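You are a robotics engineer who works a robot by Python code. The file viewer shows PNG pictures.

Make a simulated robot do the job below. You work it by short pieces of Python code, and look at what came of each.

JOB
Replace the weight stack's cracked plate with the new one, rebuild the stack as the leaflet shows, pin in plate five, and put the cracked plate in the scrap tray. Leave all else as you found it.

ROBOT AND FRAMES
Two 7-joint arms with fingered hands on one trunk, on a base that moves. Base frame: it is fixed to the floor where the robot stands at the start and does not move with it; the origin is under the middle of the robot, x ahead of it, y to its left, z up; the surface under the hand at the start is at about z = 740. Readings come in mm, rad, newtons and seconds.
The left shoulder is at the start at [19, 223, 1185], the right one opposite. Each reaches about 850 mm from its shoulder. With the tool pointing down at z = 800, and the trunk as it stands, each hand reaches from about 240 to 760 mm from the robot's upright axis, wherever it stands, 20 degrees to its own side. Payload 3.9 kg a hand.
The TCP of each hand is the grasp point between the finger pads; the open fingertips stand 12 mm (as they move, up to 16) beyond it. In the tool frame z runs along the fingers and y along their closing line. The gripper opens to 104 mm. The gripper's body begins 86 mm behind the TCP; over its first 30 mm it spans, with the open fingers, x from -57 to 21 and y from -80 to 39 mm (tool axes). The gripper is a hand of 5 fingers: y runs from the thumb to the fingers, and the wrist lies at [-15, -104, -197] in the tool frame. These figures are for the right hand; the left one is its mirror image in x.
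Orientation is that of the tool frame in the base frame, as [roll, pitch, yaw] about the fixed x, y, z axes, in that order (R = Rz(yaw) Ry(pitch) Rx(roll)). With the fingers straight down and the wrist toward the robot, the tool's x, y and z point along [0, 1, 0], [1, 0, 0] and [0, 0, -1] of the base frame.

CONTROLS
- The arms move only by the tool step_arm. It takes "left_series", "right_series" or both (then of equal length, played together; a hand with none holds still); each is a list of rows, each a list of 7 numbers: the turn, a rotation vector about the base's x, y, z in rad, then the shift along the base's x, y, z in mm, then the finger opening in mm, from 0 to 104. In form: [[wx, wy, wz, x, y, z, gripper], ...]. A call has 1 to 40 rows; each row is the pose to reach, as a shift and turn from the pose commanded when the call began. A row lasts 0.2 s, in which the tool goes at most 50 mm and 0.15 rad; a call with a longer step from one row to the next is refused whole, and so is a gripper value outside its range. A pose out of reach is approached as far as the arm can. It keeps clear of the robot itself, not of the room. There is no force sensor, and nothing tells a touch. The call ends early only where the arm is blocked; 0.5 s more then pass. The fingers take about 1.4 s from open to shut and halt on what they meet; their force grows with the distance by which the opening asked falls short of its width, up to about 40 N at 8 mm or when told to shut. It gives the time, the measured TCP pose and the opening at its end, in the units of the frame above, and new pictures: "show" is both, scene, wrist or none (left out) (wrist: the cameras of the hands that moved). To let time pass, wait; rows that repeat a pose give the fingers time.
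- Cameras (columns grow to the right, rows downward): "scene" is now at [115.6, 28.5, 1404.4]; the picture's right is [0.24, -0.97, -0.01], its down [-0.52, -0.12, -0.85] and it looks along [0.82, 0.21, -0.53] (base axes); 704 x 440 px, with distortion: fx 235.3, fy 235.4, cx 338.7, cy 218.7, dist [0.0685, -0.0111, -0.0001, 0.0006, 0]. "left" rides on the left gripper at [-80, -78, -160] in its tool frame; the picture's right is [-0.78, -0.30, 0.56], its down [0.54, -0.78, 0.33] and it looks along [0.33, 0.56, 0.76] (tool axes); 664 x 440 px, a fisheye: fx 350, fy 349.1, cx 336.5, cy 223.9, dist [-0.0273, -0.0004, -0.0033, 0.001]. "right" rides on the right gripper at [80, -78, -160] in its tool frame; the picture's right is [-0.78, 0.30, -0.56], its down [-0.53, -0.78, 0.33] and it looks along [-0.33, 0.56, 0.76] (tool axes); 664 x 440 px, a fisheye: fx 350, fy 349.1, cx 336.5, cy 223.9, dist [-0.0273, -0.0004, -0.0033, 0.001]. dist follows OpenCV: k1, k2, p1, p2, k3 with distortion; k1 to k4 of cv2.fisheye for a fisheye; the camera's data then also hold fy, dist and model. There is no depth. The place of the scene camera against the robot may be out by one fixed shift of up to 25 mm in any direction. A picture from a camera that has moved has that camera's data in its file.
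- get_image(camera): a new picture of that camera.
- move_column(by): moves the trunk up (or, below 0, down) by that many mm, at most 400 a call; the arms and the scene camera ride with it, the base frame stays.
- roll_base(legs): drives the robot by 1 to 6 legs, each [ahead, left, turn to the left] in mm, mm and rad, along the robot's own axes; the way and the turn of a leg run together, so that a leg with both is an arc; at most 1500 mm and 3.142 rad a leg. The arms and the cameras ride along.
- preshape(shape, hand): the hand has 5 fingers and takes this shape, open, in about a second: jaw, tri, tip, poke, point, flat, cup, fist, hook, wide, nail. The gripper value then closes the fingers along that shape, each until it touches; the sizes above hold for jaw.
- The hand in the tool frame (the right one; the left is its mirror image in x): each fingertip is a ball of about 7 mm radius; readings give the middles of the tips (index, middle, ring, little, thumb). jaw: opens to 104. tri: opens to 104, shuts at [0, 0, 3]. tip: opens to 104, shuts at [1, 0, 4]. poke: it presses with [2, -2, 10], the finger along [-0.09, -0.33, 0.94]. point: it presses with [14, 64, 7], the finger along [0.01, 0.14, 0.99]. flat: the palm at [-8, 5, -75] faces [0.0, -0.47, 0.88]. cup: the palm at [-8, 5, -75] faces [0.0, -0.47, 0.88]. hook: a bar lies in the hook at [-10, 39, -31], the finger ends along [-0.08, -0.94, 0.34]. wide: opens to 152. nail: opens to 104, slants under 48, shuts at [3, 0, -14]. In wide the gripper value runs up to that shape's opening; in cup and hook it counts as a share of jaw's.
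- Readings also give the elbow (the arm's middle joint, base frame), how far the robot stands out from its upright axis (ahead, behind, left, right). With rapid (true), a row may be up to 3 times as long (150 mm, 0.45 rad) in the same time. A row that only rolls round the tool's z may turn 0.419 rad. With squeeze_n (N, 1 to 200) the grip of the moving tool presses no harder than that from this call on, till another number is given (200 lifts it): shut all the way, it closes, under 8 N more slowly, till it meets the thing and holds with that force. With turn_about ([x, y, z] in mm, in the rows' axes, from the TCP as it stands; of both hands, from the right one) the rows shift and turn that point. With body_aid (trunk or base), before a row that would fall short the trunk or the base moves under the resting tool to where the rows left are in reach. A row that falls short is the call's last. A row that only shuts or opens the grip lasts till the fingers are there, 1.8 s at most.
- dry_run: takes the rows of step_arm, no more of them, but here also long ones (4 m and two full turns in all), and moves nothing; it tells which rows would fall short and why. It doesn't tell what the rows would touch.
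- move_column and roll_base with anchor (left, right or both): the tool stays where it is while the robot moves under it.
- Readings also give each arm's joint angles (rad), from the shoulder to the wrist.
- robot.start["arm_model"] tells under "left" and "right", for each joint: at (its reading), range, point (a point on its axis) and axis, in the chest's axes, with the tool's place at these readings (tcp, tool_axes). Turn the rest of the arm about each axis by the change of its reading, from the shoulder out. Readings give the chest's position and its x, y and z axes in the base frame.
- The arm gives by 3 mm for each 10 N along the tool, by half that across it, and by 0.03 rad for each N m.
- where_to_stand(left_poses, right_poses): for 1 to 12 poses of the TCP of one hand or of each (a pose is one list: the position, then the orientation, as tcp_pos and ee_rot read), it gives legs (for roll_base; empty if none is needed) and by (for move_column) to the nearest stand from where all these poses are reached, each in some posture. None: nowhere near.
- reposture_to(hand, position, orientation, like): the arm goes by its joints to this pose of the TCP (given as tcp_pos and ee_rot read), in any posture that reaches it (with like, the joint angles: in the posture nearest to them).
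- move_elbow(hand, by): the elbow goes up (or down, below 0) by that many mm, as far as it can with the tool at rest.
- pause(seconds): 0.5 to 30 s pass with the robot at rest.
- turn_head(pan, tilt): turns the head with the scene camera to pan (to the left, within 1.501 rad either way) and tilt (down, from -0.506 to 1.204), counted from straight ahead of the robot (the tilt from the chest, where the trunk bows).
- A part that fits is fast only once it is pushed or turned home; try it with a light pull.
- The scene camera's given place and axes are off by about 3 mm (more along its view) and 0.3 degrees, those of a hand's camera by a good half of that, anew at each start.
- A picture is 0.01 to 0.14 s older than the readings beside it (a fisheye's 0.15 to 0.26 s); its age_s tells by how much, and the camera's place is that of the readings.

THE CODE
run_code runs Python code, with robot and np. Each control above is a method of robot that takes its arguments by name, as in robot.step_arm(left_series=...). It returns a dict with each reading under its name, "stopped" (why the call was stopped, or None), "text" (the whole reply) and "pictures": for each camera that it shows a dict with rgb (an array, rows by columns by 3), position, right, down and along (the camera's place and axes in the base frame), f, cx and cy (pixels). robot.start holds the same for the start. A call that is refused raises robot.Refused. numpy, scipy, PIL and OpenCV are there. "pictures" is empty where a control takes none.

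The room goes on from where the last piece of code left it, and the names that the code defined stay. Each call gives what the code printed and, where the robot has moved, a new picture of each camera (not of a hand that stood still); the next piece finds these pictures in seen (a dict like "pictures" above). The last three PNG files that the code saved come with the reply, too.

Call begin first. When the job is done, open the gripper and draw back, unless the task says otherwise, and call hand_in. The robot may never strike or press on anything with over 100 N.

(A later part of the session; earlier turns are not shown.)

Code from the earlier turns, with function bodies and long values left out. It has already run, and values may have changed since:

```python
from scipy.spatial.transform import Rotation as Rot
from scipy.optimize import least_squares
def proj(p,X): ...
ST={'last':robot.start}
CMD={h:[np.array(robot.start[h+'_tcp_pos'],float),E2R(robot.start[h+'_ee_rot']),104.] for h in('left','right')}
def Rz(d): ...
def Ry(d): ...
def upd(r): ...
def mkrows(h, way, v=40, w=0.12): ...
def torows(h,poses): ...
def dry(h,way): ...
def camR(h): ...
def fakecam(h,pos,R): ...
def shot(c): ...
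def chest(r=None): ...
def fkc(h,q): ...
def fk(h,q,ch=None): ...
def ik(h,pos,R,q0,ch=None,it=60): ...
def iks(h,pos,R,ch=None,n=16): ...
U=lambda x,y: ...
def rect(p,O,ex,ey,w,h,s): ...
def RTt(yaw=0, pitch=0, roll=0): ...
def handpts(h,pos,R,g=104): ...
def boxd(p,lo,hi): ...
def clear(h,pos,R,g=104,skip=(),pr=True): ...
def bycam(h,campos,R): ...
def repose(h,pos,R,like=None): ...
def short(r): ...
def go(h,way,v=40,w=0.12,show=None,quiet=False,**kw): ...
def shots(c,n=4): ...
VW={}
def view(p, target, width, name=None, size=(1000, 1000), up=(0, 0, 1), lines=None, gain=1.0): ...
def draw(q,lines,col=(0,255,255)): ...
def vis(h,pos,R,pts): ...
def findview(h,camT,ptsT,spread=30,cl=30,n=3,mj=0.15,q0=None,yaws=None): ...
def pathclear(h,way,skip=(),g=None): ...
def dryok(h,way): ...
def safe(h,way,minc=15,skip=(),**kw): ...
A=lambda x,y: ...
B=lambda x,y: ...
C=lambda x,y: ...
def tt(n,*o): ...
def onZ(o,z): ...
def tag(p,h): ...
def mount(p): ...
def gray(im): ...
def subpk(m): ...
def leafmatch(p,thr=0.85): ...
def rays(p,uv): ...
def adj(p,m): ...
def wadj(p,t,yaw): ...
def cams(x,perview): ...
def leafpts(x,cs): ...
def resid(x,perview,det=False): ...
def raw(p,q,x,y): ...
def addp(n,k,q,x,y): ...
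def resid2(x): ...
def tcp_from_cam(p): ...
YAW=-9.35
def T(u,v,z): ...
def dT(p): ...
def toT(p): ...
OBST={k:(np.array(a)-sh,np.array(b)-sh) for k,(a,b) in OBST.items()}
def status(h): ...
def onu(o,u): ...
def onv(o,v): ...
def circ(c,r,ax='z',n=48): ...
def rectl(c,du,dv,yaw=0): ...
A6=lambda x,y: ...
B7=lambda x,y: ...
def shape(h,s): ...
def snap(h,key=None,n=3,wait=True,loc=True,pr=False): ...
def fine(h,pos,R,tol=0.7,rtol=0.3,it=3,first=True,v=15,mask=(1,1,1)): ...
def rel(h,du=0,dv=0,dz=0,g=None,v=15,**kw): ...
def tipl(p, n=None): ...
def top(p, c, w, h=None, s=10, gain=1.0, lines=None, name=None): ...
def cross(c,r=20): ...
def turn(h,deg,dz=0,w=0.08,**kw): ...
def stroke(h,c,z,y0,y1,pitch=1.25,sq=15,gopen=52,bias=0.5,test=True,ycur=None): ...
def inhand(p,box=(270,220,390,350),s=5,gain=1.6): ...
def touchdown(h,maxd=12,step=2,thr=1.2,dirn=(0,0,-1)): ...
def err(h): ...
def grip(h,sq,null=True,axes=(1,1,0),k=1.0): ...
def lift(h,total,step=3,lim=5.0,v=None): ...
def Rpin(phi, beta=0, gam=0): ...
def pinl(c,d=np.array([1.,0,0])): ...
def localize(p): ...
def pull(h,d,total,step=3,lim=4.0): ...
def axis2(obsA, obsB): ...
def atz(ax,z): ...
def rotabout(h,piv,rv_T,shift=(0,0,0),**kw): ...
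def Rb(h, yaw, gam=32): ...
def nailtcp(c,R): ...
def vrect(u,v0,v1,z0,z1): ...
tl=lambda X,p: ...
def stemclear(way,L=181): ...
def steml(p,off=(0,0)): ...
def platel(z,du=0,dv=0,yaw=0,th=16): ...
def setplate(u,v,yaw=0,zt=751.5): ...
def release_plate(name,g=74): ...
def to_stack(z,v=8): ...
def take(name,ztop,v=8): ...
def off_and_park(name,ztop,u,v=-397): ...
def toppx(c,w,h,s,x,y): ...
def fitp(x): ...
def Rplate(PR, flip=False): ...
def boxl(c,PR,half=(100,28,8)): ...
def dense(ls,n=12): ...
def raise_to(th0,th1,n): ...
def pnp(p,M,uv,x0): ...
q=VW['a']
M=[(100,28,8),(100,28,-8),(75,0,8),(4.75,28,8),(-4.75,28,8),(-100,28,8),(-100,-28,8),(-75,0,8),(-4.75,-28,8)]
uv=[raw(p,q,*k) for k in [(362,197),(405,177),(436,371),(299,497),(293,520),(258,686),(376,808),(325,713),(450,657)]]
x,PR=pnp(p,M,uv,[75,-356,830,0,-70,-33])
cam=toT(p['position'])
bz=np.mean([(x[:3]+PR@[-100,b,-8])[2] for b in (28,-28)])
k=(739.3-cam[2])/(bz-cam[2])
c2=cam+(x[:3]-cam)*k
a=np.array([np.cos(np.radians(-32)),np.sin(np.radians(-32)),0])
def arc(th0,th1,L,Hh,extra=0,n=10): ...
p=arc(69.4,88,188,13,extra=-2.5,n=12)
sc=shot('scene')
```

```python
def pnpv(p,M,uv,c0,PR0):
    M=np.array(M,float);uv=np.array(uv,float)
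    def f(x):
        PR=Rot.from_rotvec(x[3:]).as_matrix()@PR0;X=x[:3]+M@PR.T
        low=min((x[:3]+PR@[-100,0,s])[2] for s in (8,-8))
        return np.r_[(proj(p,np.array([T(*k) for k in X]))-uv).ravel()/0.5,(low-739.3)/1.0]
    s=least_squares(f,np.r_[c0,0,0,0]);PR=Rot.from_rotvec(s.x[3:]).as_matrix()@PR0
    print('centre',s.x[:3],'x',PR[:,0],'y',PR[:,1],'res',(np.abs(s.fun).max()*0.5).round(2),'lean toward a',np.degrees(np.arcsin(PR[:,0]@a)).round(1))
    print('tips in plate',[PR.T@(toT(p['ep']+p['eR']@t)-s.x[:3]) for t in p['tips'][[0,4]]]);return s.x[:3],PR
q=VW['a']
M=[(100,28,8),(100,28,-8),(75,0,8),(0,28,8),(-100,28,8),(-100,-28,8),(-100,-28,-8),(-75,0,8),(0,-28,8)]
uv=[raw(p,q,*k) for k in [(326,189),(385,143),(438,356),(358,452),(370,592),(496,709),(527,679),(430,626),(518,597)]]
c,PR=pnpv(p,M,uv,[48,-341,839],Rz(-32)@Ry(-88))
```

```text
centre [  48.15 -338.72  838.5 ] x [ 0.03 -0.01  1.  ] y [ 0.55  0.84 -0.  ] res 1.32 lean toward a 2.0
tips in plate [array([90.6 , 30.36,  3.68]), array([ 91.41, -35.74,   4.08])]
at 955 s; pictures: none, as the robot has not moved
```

```python
import inspect
names=['go','safe','rel','turn','rotabout','fine','shape','grip','lift','pull','touchdown','err','status','snap','shot','view','top','arc','setplate','release_plate','to_stack','take','stroke','pnp','pnpv','platel','RTt','RT','Rplate','findview','dryok','pathclear','clear','repose','tt','onZ','tipl','boxl','rectl','iks','ik']
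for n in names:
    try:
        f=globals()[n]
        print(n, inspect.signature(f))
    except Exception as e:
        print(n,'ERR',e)
print(status('right') if True else '')
print(OBST)
```

```text
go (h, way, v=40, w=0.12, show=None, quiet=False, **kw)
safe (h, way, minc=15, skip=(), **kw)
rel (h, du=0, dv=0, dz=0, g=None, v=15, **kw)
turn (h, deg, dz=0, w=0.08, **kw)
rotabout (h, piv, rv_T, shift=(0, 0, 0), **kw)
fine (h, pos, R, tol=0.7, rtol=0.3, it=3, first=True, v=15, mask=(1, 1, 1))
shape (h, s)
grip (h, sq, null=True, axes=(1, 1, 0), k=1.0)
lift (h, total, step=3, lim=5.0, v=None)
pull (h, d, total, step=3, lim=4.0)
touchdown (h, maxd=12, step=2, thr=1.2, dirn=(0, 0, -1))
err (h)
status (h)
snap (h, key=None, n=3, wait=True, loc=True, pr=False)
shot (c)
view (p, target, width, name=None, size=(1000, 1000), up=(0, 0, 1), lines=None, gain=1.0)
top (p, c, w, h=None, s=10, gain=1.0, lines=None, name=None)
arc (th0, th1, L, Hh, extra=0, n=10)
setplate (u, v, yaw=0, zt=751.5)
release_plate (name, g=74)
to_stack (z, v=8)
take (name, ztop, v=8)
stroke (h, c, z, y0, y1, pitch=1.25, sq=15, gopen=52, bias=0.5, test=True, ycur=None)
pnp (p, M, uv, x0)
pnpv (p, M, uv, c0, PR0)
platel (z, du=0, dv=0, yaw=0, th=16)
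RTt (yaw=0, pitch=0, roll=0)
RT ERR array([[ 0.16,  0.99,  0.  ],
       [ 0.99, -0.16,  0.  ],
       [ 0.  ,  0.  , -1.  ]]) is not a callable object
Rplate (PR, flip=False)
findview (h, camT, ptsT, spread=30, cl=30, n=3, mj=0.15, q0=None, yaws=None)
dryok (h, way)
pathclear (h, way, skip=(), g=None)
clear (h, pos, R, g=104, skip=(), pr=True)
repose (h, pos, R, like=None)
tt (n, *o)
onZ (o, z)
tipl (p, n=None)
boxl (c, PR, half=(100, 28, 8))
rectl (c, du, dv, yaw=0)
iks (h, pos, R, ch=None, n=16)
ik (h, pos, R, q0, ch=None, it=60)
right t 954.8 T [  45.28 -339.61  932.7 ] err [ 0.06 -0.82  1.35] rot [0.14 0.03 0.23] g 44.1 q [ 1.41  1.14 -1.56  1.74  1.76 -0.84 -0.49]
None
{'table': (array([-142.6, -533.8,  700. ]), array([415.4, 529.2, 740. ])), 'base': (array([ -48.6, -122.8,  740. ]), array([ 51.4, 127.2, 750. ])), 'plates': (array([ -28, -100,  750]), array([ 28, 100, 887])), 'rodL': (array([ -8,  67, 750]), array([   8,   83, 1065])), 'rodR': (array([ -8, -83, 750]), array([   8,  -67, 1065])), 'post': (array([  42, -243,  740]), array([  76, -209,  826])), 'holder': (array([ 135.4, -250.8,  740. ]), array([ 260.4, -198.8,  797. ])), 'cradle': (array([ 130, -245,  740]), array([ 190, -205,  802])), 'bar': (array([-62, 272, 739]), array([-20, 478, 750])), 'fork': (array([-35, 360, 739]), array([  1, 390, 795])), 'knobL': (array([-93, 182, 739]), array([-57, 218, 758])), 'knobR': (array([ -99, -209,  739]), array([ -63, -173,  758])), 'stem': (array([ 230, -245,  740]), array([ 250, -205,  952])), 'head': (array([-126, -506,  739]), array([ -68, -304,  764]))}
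at 955 s; pictures: none, as the robot has not moved
```

```python
import dis
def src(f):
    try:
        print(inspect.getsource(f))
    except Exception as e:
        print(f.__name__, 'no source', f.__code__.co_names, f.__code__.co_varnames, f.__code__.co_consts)
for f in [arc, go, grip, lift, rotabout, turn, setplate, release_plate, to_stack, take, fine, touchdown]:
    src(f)
from PIL import Image
s=robot.get_image(camera='scene')['pictures']['scene']
Image.fromarray(s['rgb']).resize((1408,880),Image.LANCZOS).save('scene.png')
p=robot.get_image(camera='right')['pictures']['right']
Image.fromarray(p['rgb']).resize((1328,880),Image.LANCZOS).save('right.png')
p=robot.get_image(camera='left')['pictures']['left']
Image.fromarray(p['rgb']).resize((1328,880),Image.LANCZOS).save('left.png')
```

```text
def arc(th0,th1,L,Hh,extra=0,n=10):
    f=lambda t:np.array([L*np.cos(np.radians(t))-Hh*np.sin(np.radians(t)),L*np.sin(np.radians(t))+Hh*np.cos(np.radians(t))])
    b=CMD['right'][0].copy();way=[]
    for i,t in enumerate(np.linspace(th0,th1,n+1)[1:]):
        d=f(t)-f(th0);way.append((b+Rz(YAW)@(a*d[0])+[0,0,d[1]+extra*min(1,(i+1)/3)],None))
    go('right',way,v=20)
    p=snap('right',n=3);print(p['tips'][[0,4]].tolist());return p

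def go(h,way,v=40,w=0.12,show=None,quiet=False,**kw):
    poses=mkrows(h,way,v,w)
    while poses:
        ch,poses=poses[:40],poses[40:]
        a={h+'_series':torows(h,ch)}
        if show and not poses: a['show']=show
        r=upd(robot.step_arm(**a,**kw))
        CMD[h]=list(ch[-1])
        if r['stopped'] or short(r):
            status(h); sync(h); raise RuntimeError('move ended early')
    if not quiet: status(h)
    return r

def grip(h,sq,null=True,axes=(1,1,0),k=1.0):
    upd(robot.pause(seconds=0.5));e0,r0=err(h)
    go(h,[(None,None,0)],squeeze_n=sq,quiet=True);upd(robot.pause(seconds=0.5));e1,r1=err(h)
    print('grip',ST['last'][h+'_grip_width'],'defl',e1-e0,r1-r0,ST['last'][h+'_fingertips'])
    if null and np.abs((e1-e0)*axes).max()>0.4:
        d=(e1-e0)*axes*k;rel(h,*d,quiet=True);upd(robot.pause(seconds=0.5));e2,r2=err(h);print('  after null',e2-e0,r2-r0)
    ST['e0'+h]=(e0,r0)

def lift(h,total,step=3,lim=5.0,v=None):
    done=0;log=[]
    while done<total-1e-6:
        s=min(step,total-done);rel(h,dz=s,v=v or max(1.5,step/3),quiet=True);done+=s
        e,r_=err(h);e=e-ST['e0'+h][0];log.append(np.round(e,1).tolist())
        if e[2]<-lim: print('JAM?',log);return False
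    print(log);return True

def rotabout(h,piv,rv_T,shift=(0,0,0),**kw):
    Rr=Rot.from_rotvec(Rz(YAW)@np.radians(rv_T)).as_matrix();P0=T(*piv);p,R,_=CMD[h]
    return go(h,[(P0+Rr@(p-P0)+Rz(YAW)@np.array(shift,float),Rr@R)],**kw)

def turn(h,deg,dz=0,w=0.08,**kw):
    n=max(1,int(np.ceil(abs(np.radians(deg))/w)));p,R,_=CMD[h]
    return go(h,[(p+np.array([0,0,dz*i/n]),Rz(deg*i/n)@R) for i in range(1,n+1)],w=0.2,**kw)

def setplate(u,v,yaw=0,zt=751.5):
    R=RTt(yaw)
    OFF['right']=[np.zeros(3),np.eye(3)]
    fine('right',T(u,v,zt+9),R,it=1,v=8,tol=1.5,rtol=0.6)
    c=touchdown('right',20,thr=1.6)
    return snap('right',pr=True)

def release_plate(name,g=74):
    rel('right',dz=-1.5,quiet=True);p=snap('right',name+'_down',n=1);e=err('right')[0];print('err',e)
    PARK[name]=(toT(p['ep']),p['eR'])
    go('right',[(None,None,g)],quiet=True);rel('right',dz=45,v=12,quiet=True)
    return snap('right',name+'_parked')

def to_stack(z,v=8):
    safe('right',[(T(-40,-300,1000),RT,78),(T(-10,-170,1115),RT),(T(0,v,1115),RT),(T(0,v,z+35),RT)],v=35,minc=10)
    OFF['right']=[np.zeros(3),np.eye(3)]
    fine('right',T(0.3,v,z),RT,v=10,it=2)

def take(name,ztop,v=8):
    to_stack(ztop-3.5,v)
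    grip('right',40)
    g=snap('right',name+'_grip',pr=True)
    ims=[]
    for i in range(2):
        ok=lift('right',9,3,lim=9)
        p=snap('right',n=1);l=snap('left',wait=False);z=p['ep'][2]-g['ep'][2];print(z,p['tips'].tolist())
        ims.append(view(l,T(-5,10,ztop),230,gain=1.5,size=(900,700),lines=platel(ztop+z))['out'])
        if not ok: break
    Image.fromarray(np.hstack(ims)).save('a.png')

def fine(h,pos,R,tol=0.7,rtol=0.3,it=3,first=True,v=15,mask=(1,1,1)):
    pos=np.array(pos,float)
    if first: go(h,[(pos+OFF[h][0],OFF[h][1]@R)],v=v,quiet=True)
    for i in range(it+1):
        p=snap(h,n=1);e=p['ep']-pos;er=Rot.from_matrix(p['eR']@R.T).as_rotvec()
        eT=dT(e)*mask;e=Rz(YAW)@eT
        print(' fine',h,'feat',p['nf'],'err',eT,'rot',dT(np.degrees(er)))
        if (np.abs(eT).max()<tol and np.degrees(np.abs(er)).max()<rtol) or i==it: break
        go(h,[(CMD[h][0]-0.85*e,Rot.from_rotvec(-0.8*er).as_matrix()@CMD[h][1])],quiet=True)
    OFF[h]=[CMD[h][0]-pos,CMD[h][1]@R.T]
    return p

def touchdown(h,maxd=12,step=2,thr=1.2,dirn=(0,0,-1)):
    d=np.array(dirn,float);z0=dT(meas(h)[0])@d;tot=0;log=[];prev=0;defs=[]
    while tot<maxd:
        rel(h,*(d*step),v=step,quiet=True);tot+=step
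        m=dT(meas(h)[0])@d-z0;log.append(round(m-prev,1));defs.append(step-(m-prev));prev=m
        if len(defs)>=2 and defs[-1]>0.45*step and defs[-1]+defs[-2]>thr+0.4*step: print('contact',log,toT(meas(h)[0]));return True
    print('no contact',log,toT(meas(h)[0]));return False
at 955 s; pictures: scene.png, right.png, left.png
```

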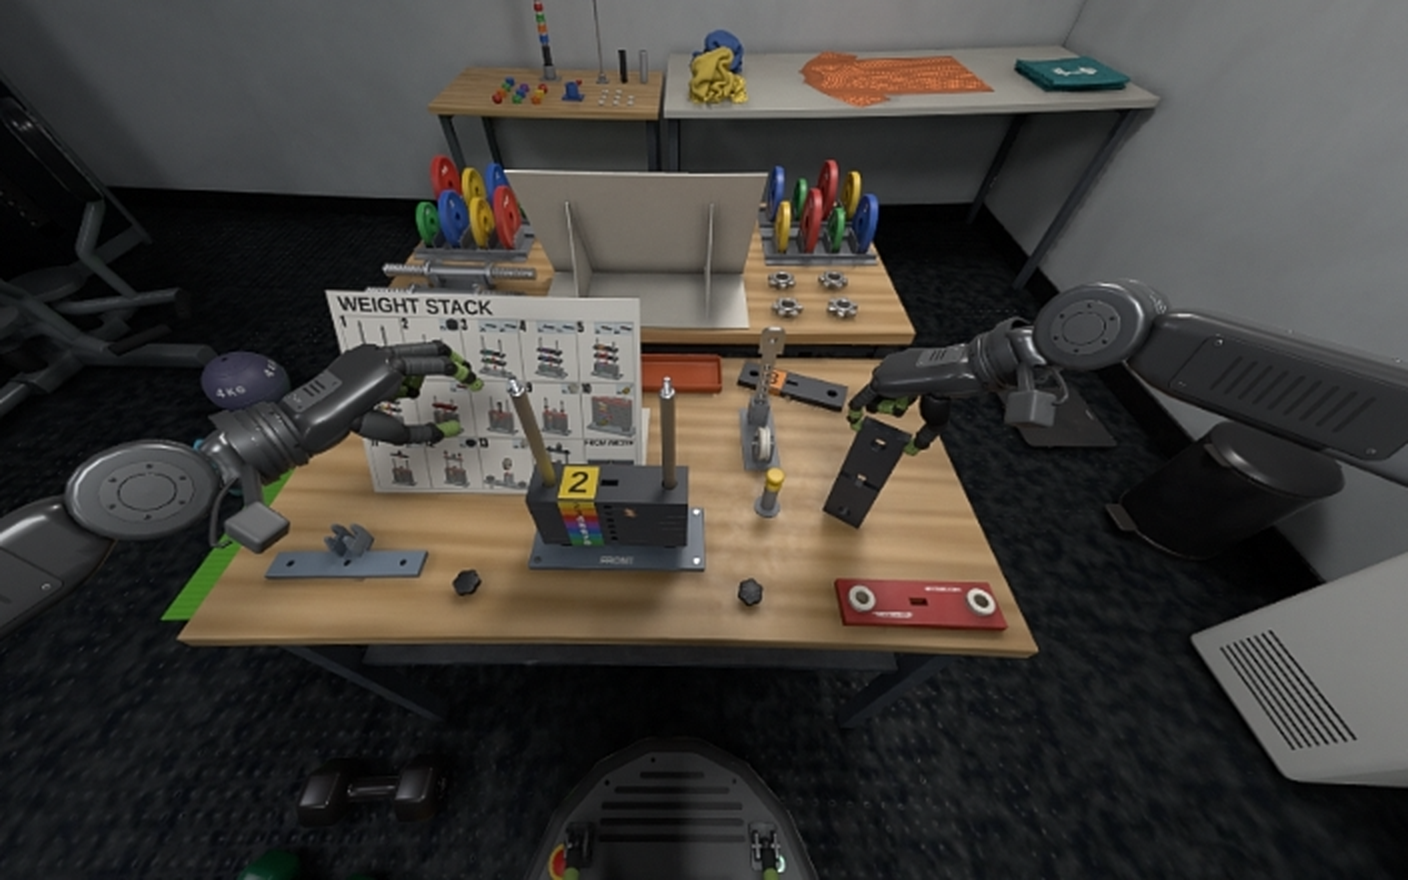

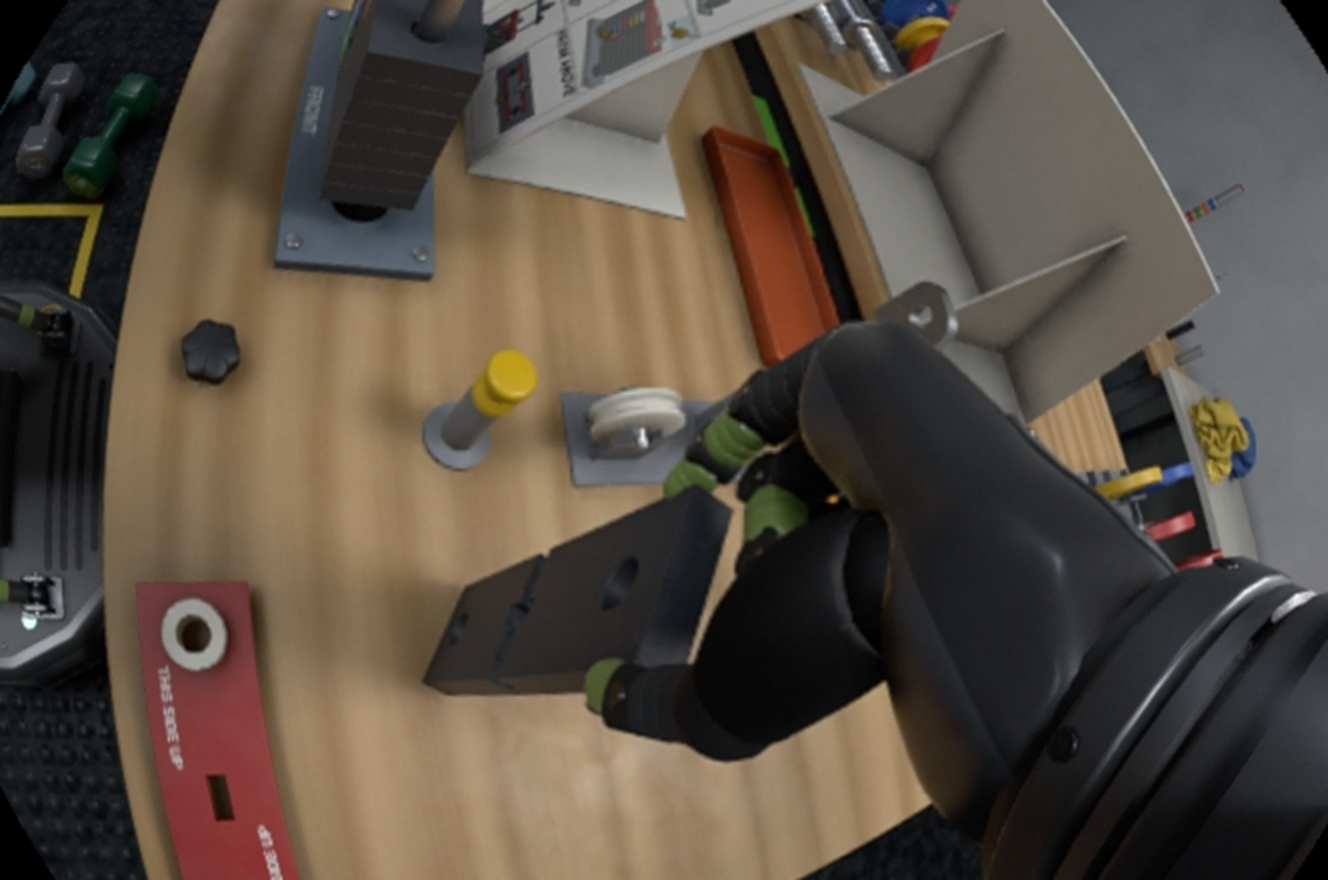

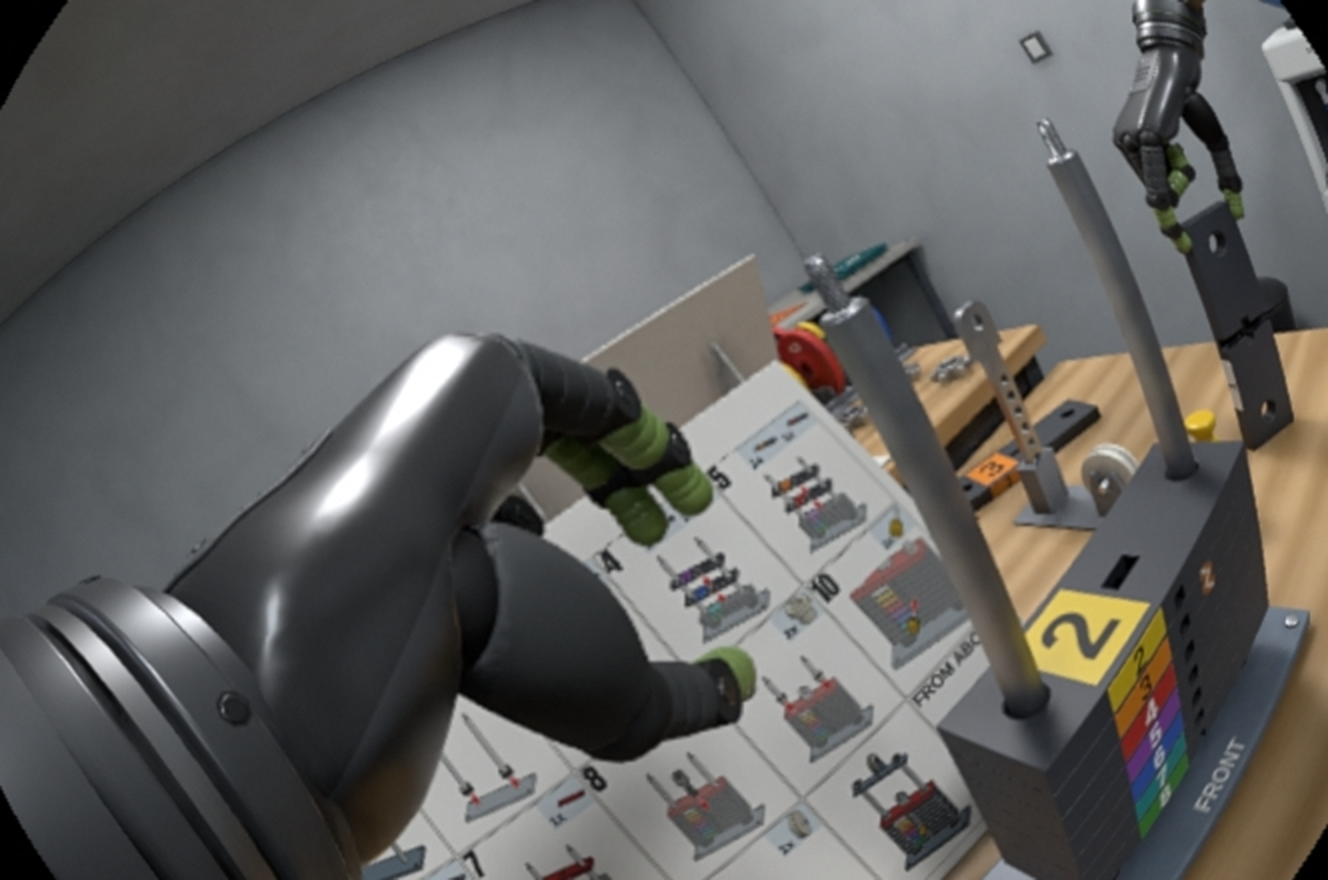

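```python
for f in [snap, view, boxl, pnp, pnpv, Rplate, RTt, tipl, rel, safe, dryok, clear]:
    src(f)
rel('right',-5.5*0.848,5.5*0.53,0,v=3)
p=snap('right','up1',pr=True);l=snap('left',wait=False)
def upl(c,yaw):
    # plate standing: x_p down (label end), y_p = front normal direction yaw
    y=np.array([np.cos(np.radians(yaw)),np.sin(np.radians(yaw)),0]);x=np.array([0,0,-1.]);z=np.cross(x,y)
    return np.c_[x,y,z]
print(p['tips'])
```

```text
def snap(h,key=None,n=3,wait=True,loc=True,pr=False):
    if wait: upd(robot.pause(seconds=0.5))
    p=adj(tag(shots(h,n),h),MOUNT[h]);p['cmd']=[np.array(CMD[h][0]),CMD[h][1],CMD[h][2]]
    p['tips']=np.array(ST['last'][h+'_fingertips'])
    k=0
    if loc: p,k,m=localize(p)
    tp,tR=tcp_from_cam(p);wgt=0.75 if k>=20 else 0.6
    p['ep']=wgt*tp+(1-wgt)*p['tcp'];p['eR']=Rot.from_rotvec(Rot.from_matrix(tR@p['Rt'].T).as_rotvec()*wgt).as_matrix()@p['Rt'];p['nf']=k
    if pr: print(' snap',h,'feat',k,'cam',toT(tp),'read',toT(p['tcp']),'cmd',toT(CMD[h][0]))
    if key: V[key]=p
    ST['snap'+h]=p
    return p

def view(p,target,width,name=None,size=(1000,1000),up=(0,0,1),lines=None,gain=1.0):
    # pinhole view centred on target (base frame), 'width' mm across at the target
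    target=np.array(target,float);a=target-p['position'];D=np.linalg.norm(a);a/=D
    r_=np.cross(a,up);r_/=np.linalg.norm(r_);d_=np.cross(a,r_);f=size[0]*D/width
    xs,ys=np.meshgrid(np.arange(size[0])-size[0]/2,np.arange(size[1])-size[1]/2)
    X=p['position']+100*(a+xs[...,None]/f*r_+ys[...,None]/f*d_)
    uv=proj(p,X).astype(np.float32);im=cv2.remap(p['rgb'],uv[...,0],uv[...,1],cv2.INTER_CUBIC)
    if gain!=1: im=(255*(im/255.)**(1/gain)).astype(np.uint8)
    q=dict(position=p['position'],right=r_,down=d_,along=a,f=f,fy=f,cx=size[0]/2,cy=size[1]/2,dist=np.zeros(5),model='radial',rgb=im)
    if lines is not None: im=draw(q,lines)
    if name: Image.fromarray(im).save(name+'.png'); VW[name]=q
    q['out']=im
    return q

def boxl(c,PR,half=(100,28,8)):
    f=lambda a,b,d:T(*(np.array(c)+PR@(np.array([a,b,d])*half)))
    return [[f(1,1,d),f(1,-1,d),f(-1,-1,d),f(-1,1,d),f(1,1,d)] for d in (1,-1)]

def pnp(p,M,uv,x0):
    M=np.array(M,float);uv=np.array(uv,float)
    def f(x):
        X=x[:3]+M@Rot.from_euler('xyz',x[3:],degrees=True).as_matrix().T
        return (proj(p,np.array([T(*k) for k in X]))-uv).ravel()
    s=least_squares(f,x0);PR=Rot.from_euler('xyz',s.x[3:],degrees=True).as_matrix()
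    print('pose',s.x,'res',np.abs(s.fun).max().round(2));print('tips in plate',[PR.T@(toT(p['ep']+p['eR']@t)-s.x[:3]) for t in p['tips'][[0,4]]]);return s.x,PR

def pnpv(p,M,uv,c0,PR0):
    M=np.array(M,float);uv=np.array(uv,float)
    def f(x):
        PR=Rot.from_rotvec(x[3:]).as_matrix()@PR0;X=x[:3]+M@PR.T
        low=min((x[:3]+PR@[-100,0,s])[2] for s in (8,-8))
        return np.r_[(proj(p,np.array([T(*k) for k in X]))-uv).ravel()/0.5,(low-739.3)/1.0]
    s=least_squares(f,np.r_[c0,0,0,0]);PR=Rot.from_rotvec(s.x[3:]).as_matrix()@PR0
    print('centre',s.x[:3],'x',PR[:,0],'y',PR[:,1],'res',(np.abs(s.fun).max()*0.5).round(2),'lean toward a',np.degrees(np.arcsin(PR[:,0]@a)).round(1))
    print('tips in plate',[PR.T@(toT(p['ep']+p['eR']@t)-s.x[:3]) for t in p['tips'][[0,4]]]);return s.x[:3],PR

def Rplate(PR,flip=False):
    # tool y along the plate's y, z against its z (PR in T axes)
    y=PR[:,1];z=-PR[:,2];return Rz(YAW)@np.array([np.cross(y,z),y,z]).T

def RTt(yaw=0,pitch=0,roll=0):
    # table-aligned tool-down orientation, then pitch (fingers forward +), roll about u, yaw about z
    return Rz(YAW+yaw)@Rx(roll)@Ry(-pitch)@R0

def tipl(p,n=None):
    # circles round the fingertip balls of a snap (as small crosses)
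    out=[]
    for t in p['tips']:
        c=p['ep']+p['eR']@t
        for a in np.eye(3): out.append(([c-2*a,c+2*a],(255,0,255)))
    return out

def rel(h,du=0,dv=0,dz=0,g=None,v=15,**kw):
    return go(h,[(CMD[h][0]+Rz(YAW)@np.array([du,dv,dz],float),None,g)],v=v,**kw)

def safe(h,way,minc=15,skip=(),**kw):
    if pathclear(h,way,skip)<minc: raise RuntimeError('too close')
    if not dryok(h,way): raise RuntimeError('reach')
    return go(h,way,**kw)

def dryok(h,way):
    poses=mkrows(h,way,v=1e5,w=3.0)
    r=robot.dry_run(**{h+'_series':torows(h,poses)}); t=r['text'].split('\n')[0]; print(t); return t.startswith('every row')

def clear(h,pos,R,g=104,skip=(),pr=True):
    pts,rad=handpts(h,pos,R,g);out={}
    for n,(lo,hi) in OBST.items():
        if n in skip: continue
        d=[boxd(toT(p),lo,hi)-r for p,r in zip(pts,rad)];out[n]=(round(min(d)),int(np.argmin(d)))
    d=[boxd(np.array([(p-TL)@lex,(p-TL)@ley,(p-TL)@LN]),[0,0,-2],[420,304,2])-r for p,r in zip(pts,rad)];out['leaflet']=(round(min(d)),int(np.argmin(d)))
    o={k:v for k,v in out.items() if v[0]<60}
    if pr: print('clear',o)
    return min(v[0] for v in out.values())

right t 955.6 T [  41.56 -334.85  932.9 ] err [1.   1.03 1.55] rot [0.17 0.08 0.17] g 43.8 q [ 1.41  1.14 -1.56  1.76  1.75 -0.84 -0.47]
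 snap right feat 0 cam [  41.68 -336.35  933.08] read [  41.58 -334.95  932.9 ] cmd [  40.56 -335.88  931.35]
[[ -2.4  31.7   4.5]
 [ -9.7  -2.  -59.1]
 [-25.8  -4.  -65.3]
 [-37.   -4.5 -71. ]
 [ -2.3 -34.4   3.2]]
at 956 s; pictures: scene, right
```

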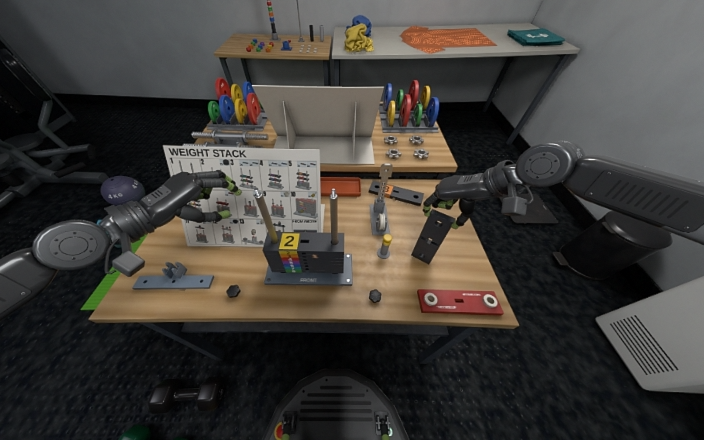

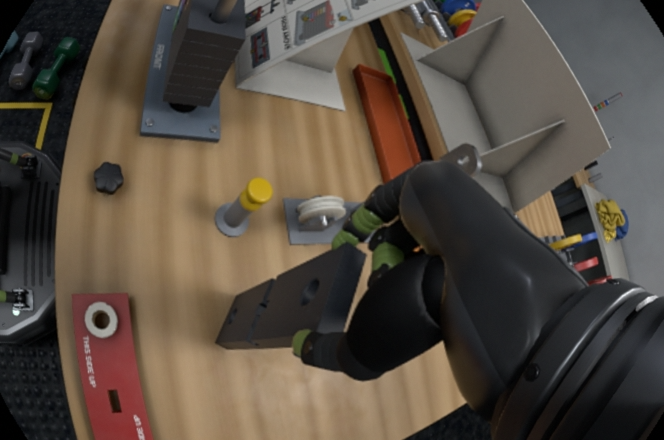

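```python
c=np.array([45.3,-337.2,839.3]);PR=upl(c,56.6)
ims=[view(q,T(*c),260,gain=1.8,size=(900,900),lines=boxl(c,PR)+(tipl(p) if q is p else []))['out'] for q in (p,l)]
Image.fromarray(np.hstack(ims)).save('a.png')
ims=[view(q,T(*c),260,gain=1.8,size=(900,900))['out'] for q in (p,l)]
Image.fromarray(np.hstack(ims)).save('b.png')
```

```text
at 956 s; pictures: a.png, b.png
```

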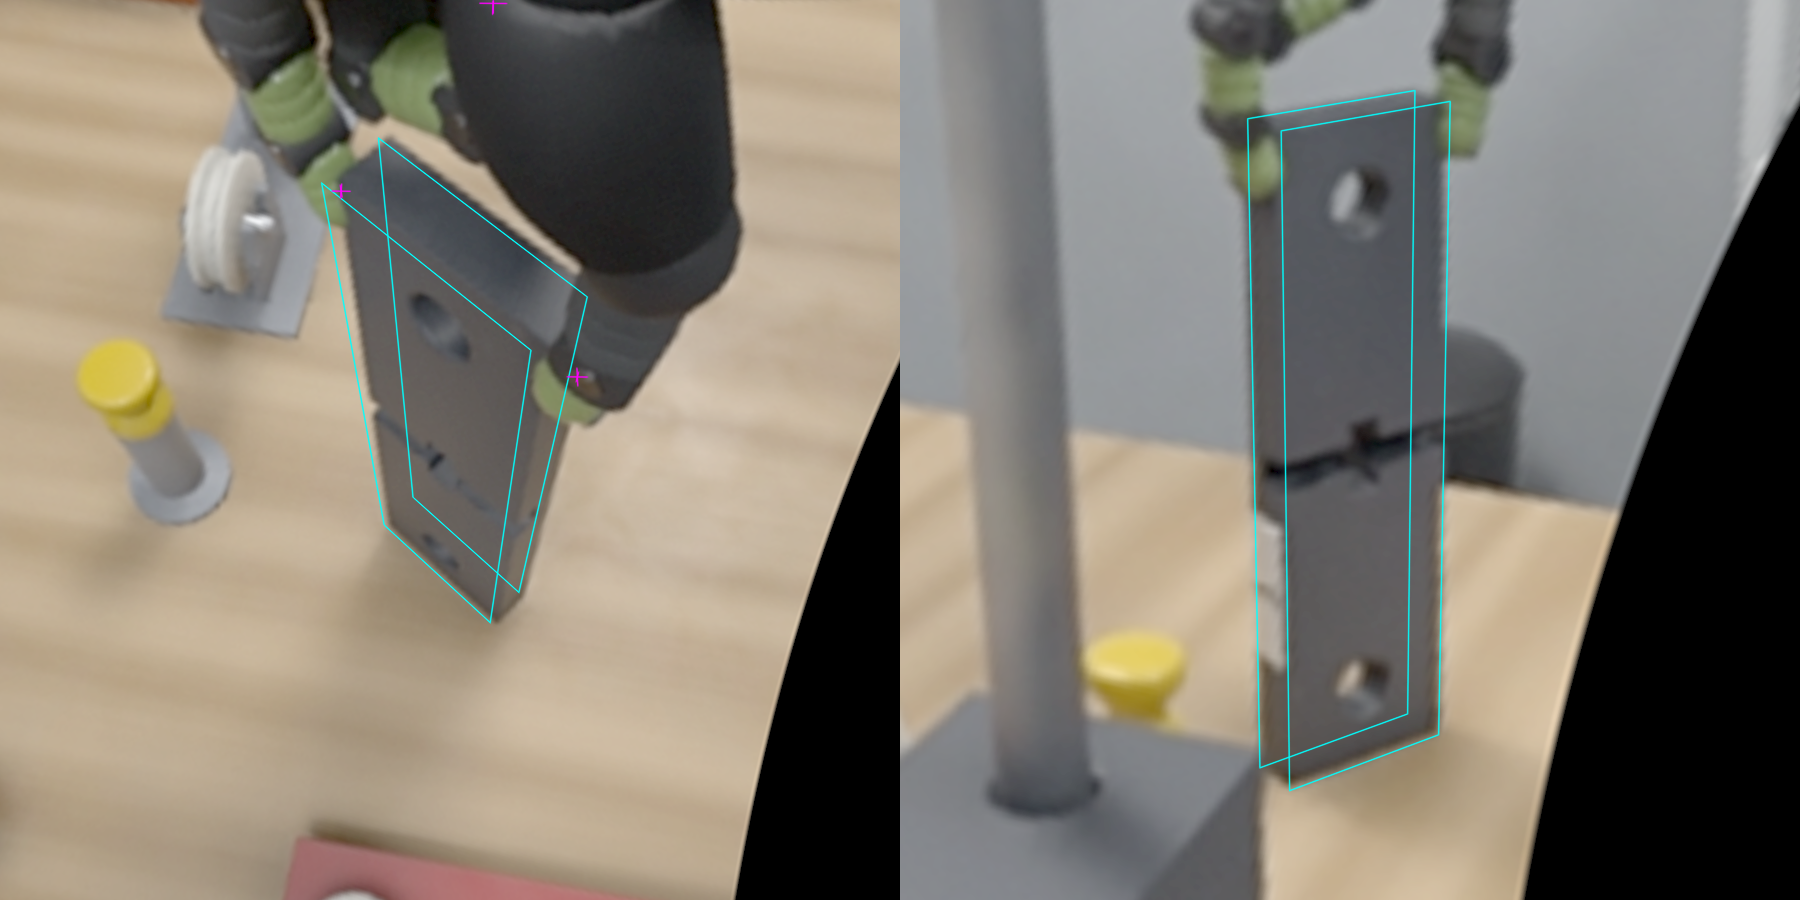

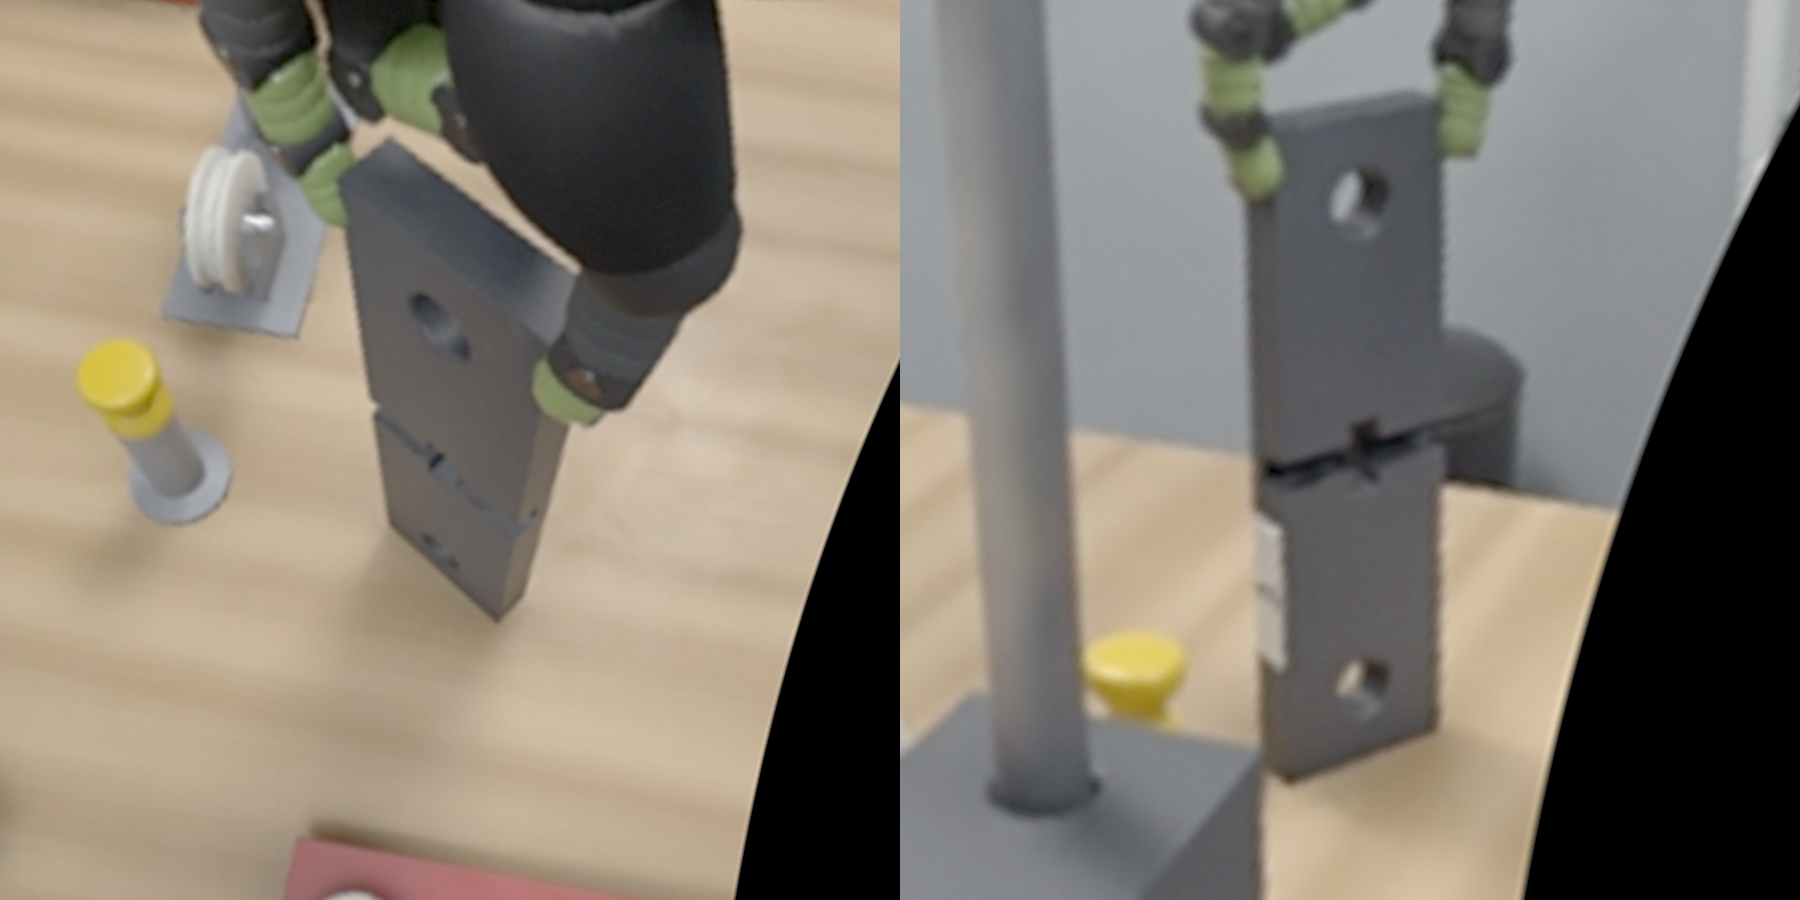

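```python
rel('right',-1.5*0.848,1.5*0.53,0.8,v=3,quiet=True)
go('right',[(None,None,0)],squeeze_n=6,quiet=True);upd(robot.pause(seconds=1));status('right');print(ST['last']['right_fingertips'])
go('right',[(None,None,56)],quiet=True);upd(robot.pause(seconds=0.5));status('right');print(ST['last']['right_fingertips'])
go('right',[(None,None,66)],quiet=True);upd(robot.pause(seconds=1));status('right')
p=snap('right','up2',pr=True);l=snap('left',wait=False);print(p['tips'])
ims=[view(q,T(*c),260,gain=1.8,size=(900,900),lines=boxl(c,PR)+(tipl(p) if q is p else []))['out'] for q in (p,l)]
Image.fromarray(np.hstack(ims)).save('a.png')
qv=view(p,T(*c),260,gain=1.8,size=(1000,1000),name='b')
```

```text
right t 958.7 T [  40.18 -333.86  933.6 ] err [0.9  1.22 1.45] rot [0.24 0.17 0.12] g 51.3 q [ 1.42  1.15 -1.56  1.77  1.75 -0.84 -0.46]
[[0.9, 32.9, 3.9], [-9.7, -2.0, -59.1], [-25.9, -3.6, -66.5], [-37.0, -4.5, -71.0], [0.0, -35.3, 2.9]]
right t 960.2 T [  40.46 -333.11  931.7 ] err [ 1.18  1.97 -0.45] rot [0.13 0.24 0.12] g 53.6 q [ 1.41  1.14 -1.56  1.76  1.75 -0.84 -0.47]
[[0.4, 32.9, 4.1], [-8.8, -4.2, -52.8], [-24.8, -6.6, -61.4], [-36.4, -7.3, -67.2], [0.9, -35.8, 2.8]]
right t 962.7 T [  40.4  -332.71  932.2 ] err [1.11 2.37 0.05] rot [0.13 0.24 0.12] g 64.6 q [ 1.41  1.14 -1.56  1.76  1.75 -0.84 -0.47]
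 snap right feat 0 cam [  40.53 -335.78  934.04] read [  40.4  -332.71  932.2 ] cmd [  39.28 -335.08  932.15]
[[  0.5  39.4   4.7]
 [ -9.4  -4.7 -46.1]
 [-24.9  -7.  -56.3]
 [-36.4  -8.2 -62.3]
 [ -0.9 -41.5   1.3]]
at 963 s; pictures: scene, right, a.png, b.png
```

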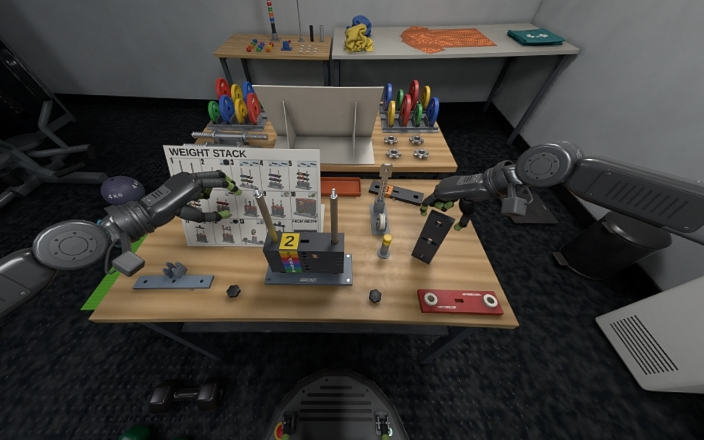

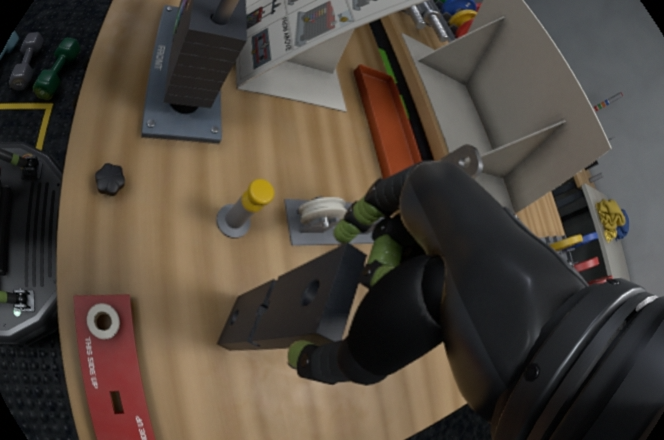

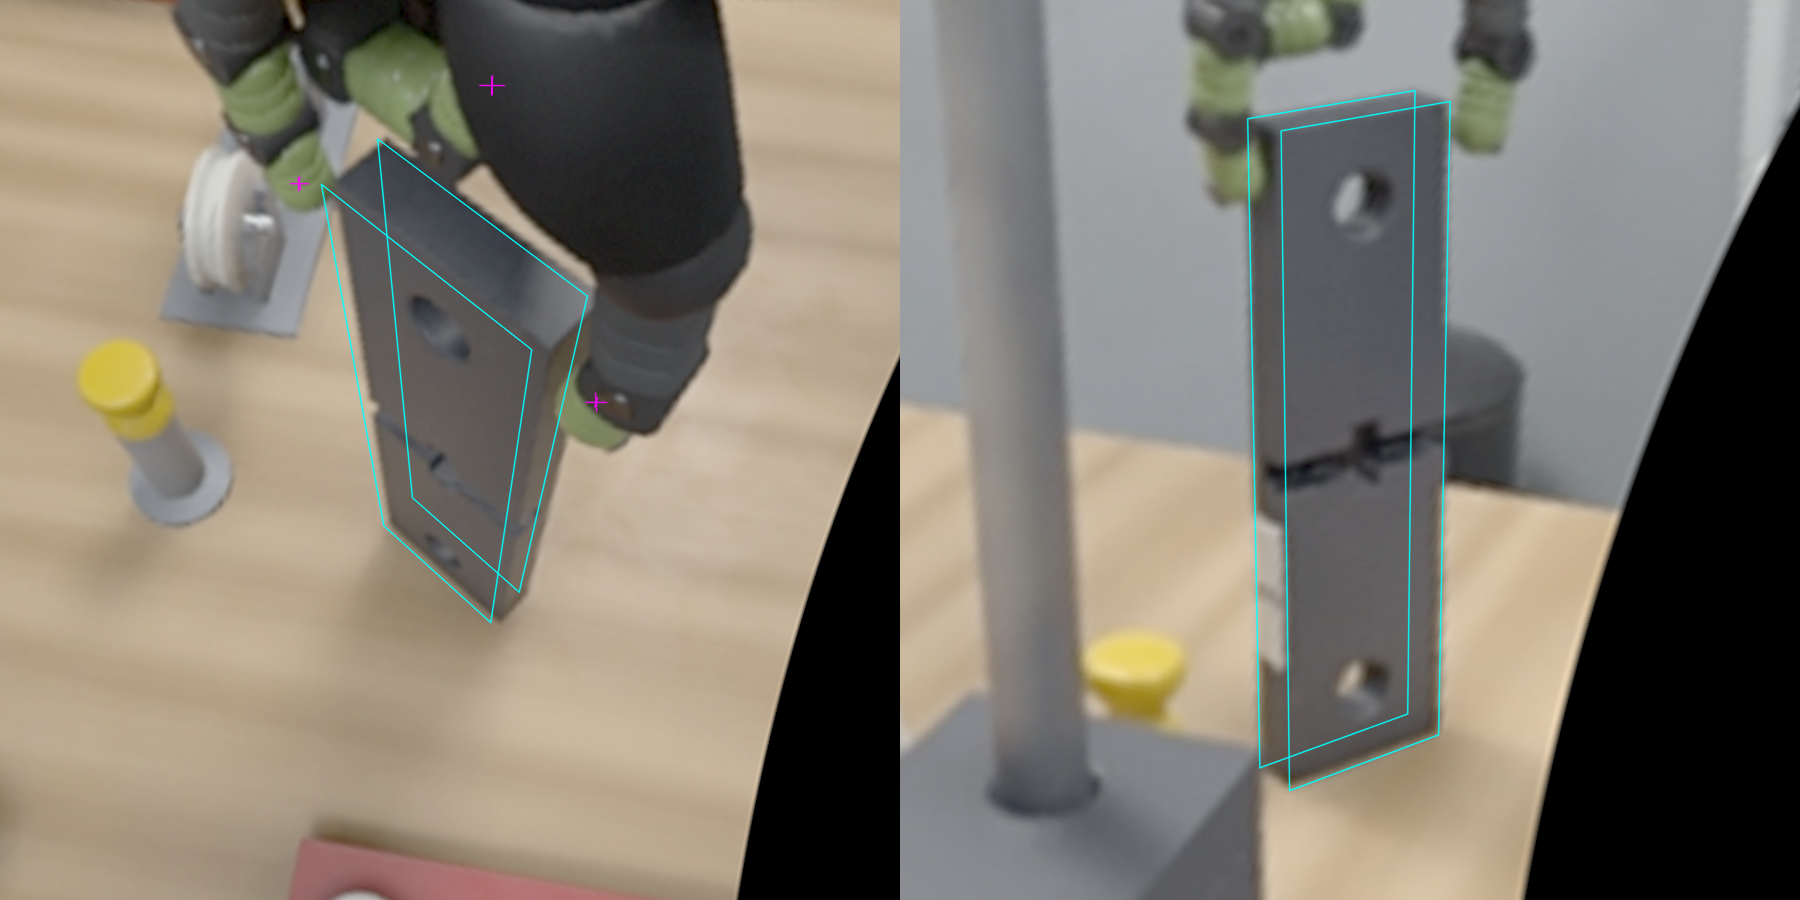

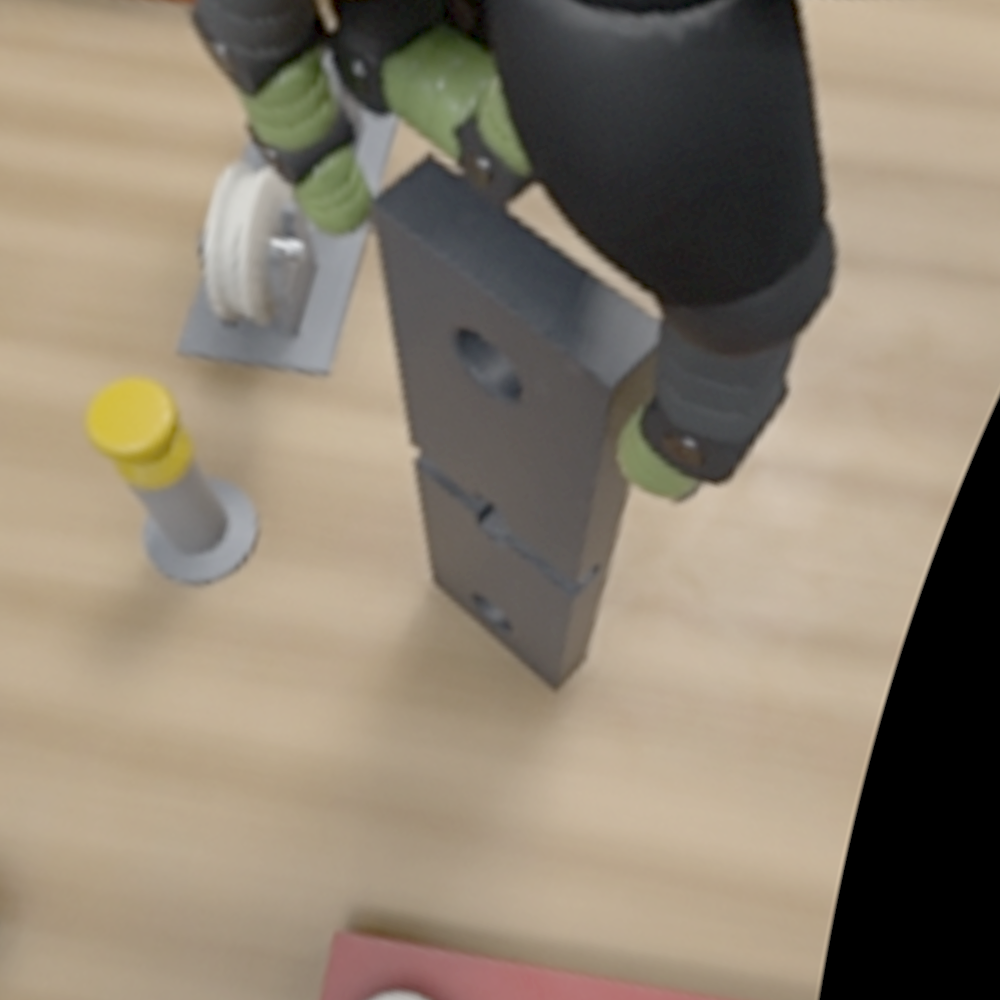

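```python
def fitup(q,M,uv,x0):
    M=np.array(M,float);uv=np.array(uv,float)
    def f(x):
        PR=upl(None,x[2]);X=np.array([x[0],x[1],839.3+x[3]])+M@PR.T
        return np.r_[(proj(q,np.array([T(*k) for k in X]))-uv).ravel()/1.5,x[3]/1.0]
    s=least_squares(f,x0);print('fit',s.x,np.round(s.fun*1.5,1));return s.x
PR=upl(None,56.6);print(PR)
# plate frame here: x down, y front, z = x cross y
zg=np.sign(PR[:,2]@(-a));print('groove side sign',zg)
M=[(-100,28,8*zg),(-100,28,-8*zg),(-100,-28,8*zg),(100,28,8*zg),(100,-28,8*zg),(100,-28,-8*zg)]
uv=[(376,203),(431,157),(610,388),(435,580),(556,687),(586,657)]
x=fitup(qv,M,uv,[46,-338,56,0])
c=np.array([x[0],x[1],839.3+x[3]]);PR=upl(None,x[2])
print('tips in plate',[PR.T@(toT(p['ep']+p['eR']@t)-c) for t in p['tips'][[0,4]]]);print('tcp in plate',PR.T@(toT(p['ep'])-c))
print(np.degrees(Rot.from_matrix(p['eR']@RTt(x[2]).T).as_rotvec()))
for yw in (150,160,170):
    print(yw,end=' ');dryok('right',[(T(46,-338,925),RTt(100)),(T(100,-305,925),RTt(yw)),(T(100,-305,925)+Rz(YAW)@np.array([np.cos(np.radians(yw+90))*130,np.sin(np.radians(yw+90))*130,-50]),RTt(yw)),(T(100,-305,752)+Rz(YAW)@np.array([np.cos(np.radians(yw+90))*188,np.sin(np.radians(yw+90))*188,0]),RTt(yw))])
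```

```text
[[ 0.    0.55  0.83]
 [ 0.    0.83 -0.55]
 [-1.    0.    0.  ]]
groove side sign -1.0
fit [  46.65 -340.12   57.14   -1.03] [-2.2  2.3  4.  -2.2 -0.4 -1.9 -0.4  3.  -1.5  2.2 -0.5 -1.8 -1.5]
tips in plate [array([-90.34,  40.73,  -8.21]), array([-93.74, -40.18,  -7.84])]
tcp in plate [-95.04   1.33  -8.21]
[ 0.1   0.11 -0.74]
150 every row is in reach
160 every row is in reach
170 right hand would fall short: row 4 (row 4: joint 7 at its end (1 is at the shoulder); short by 94.0 mm and 0.0 rad; the last pose is in reach with the trunk moved by -150.0 mm; with body_aid the robot looks for a place from which the rows are in reach)
at 963 s; pictures: scene
```

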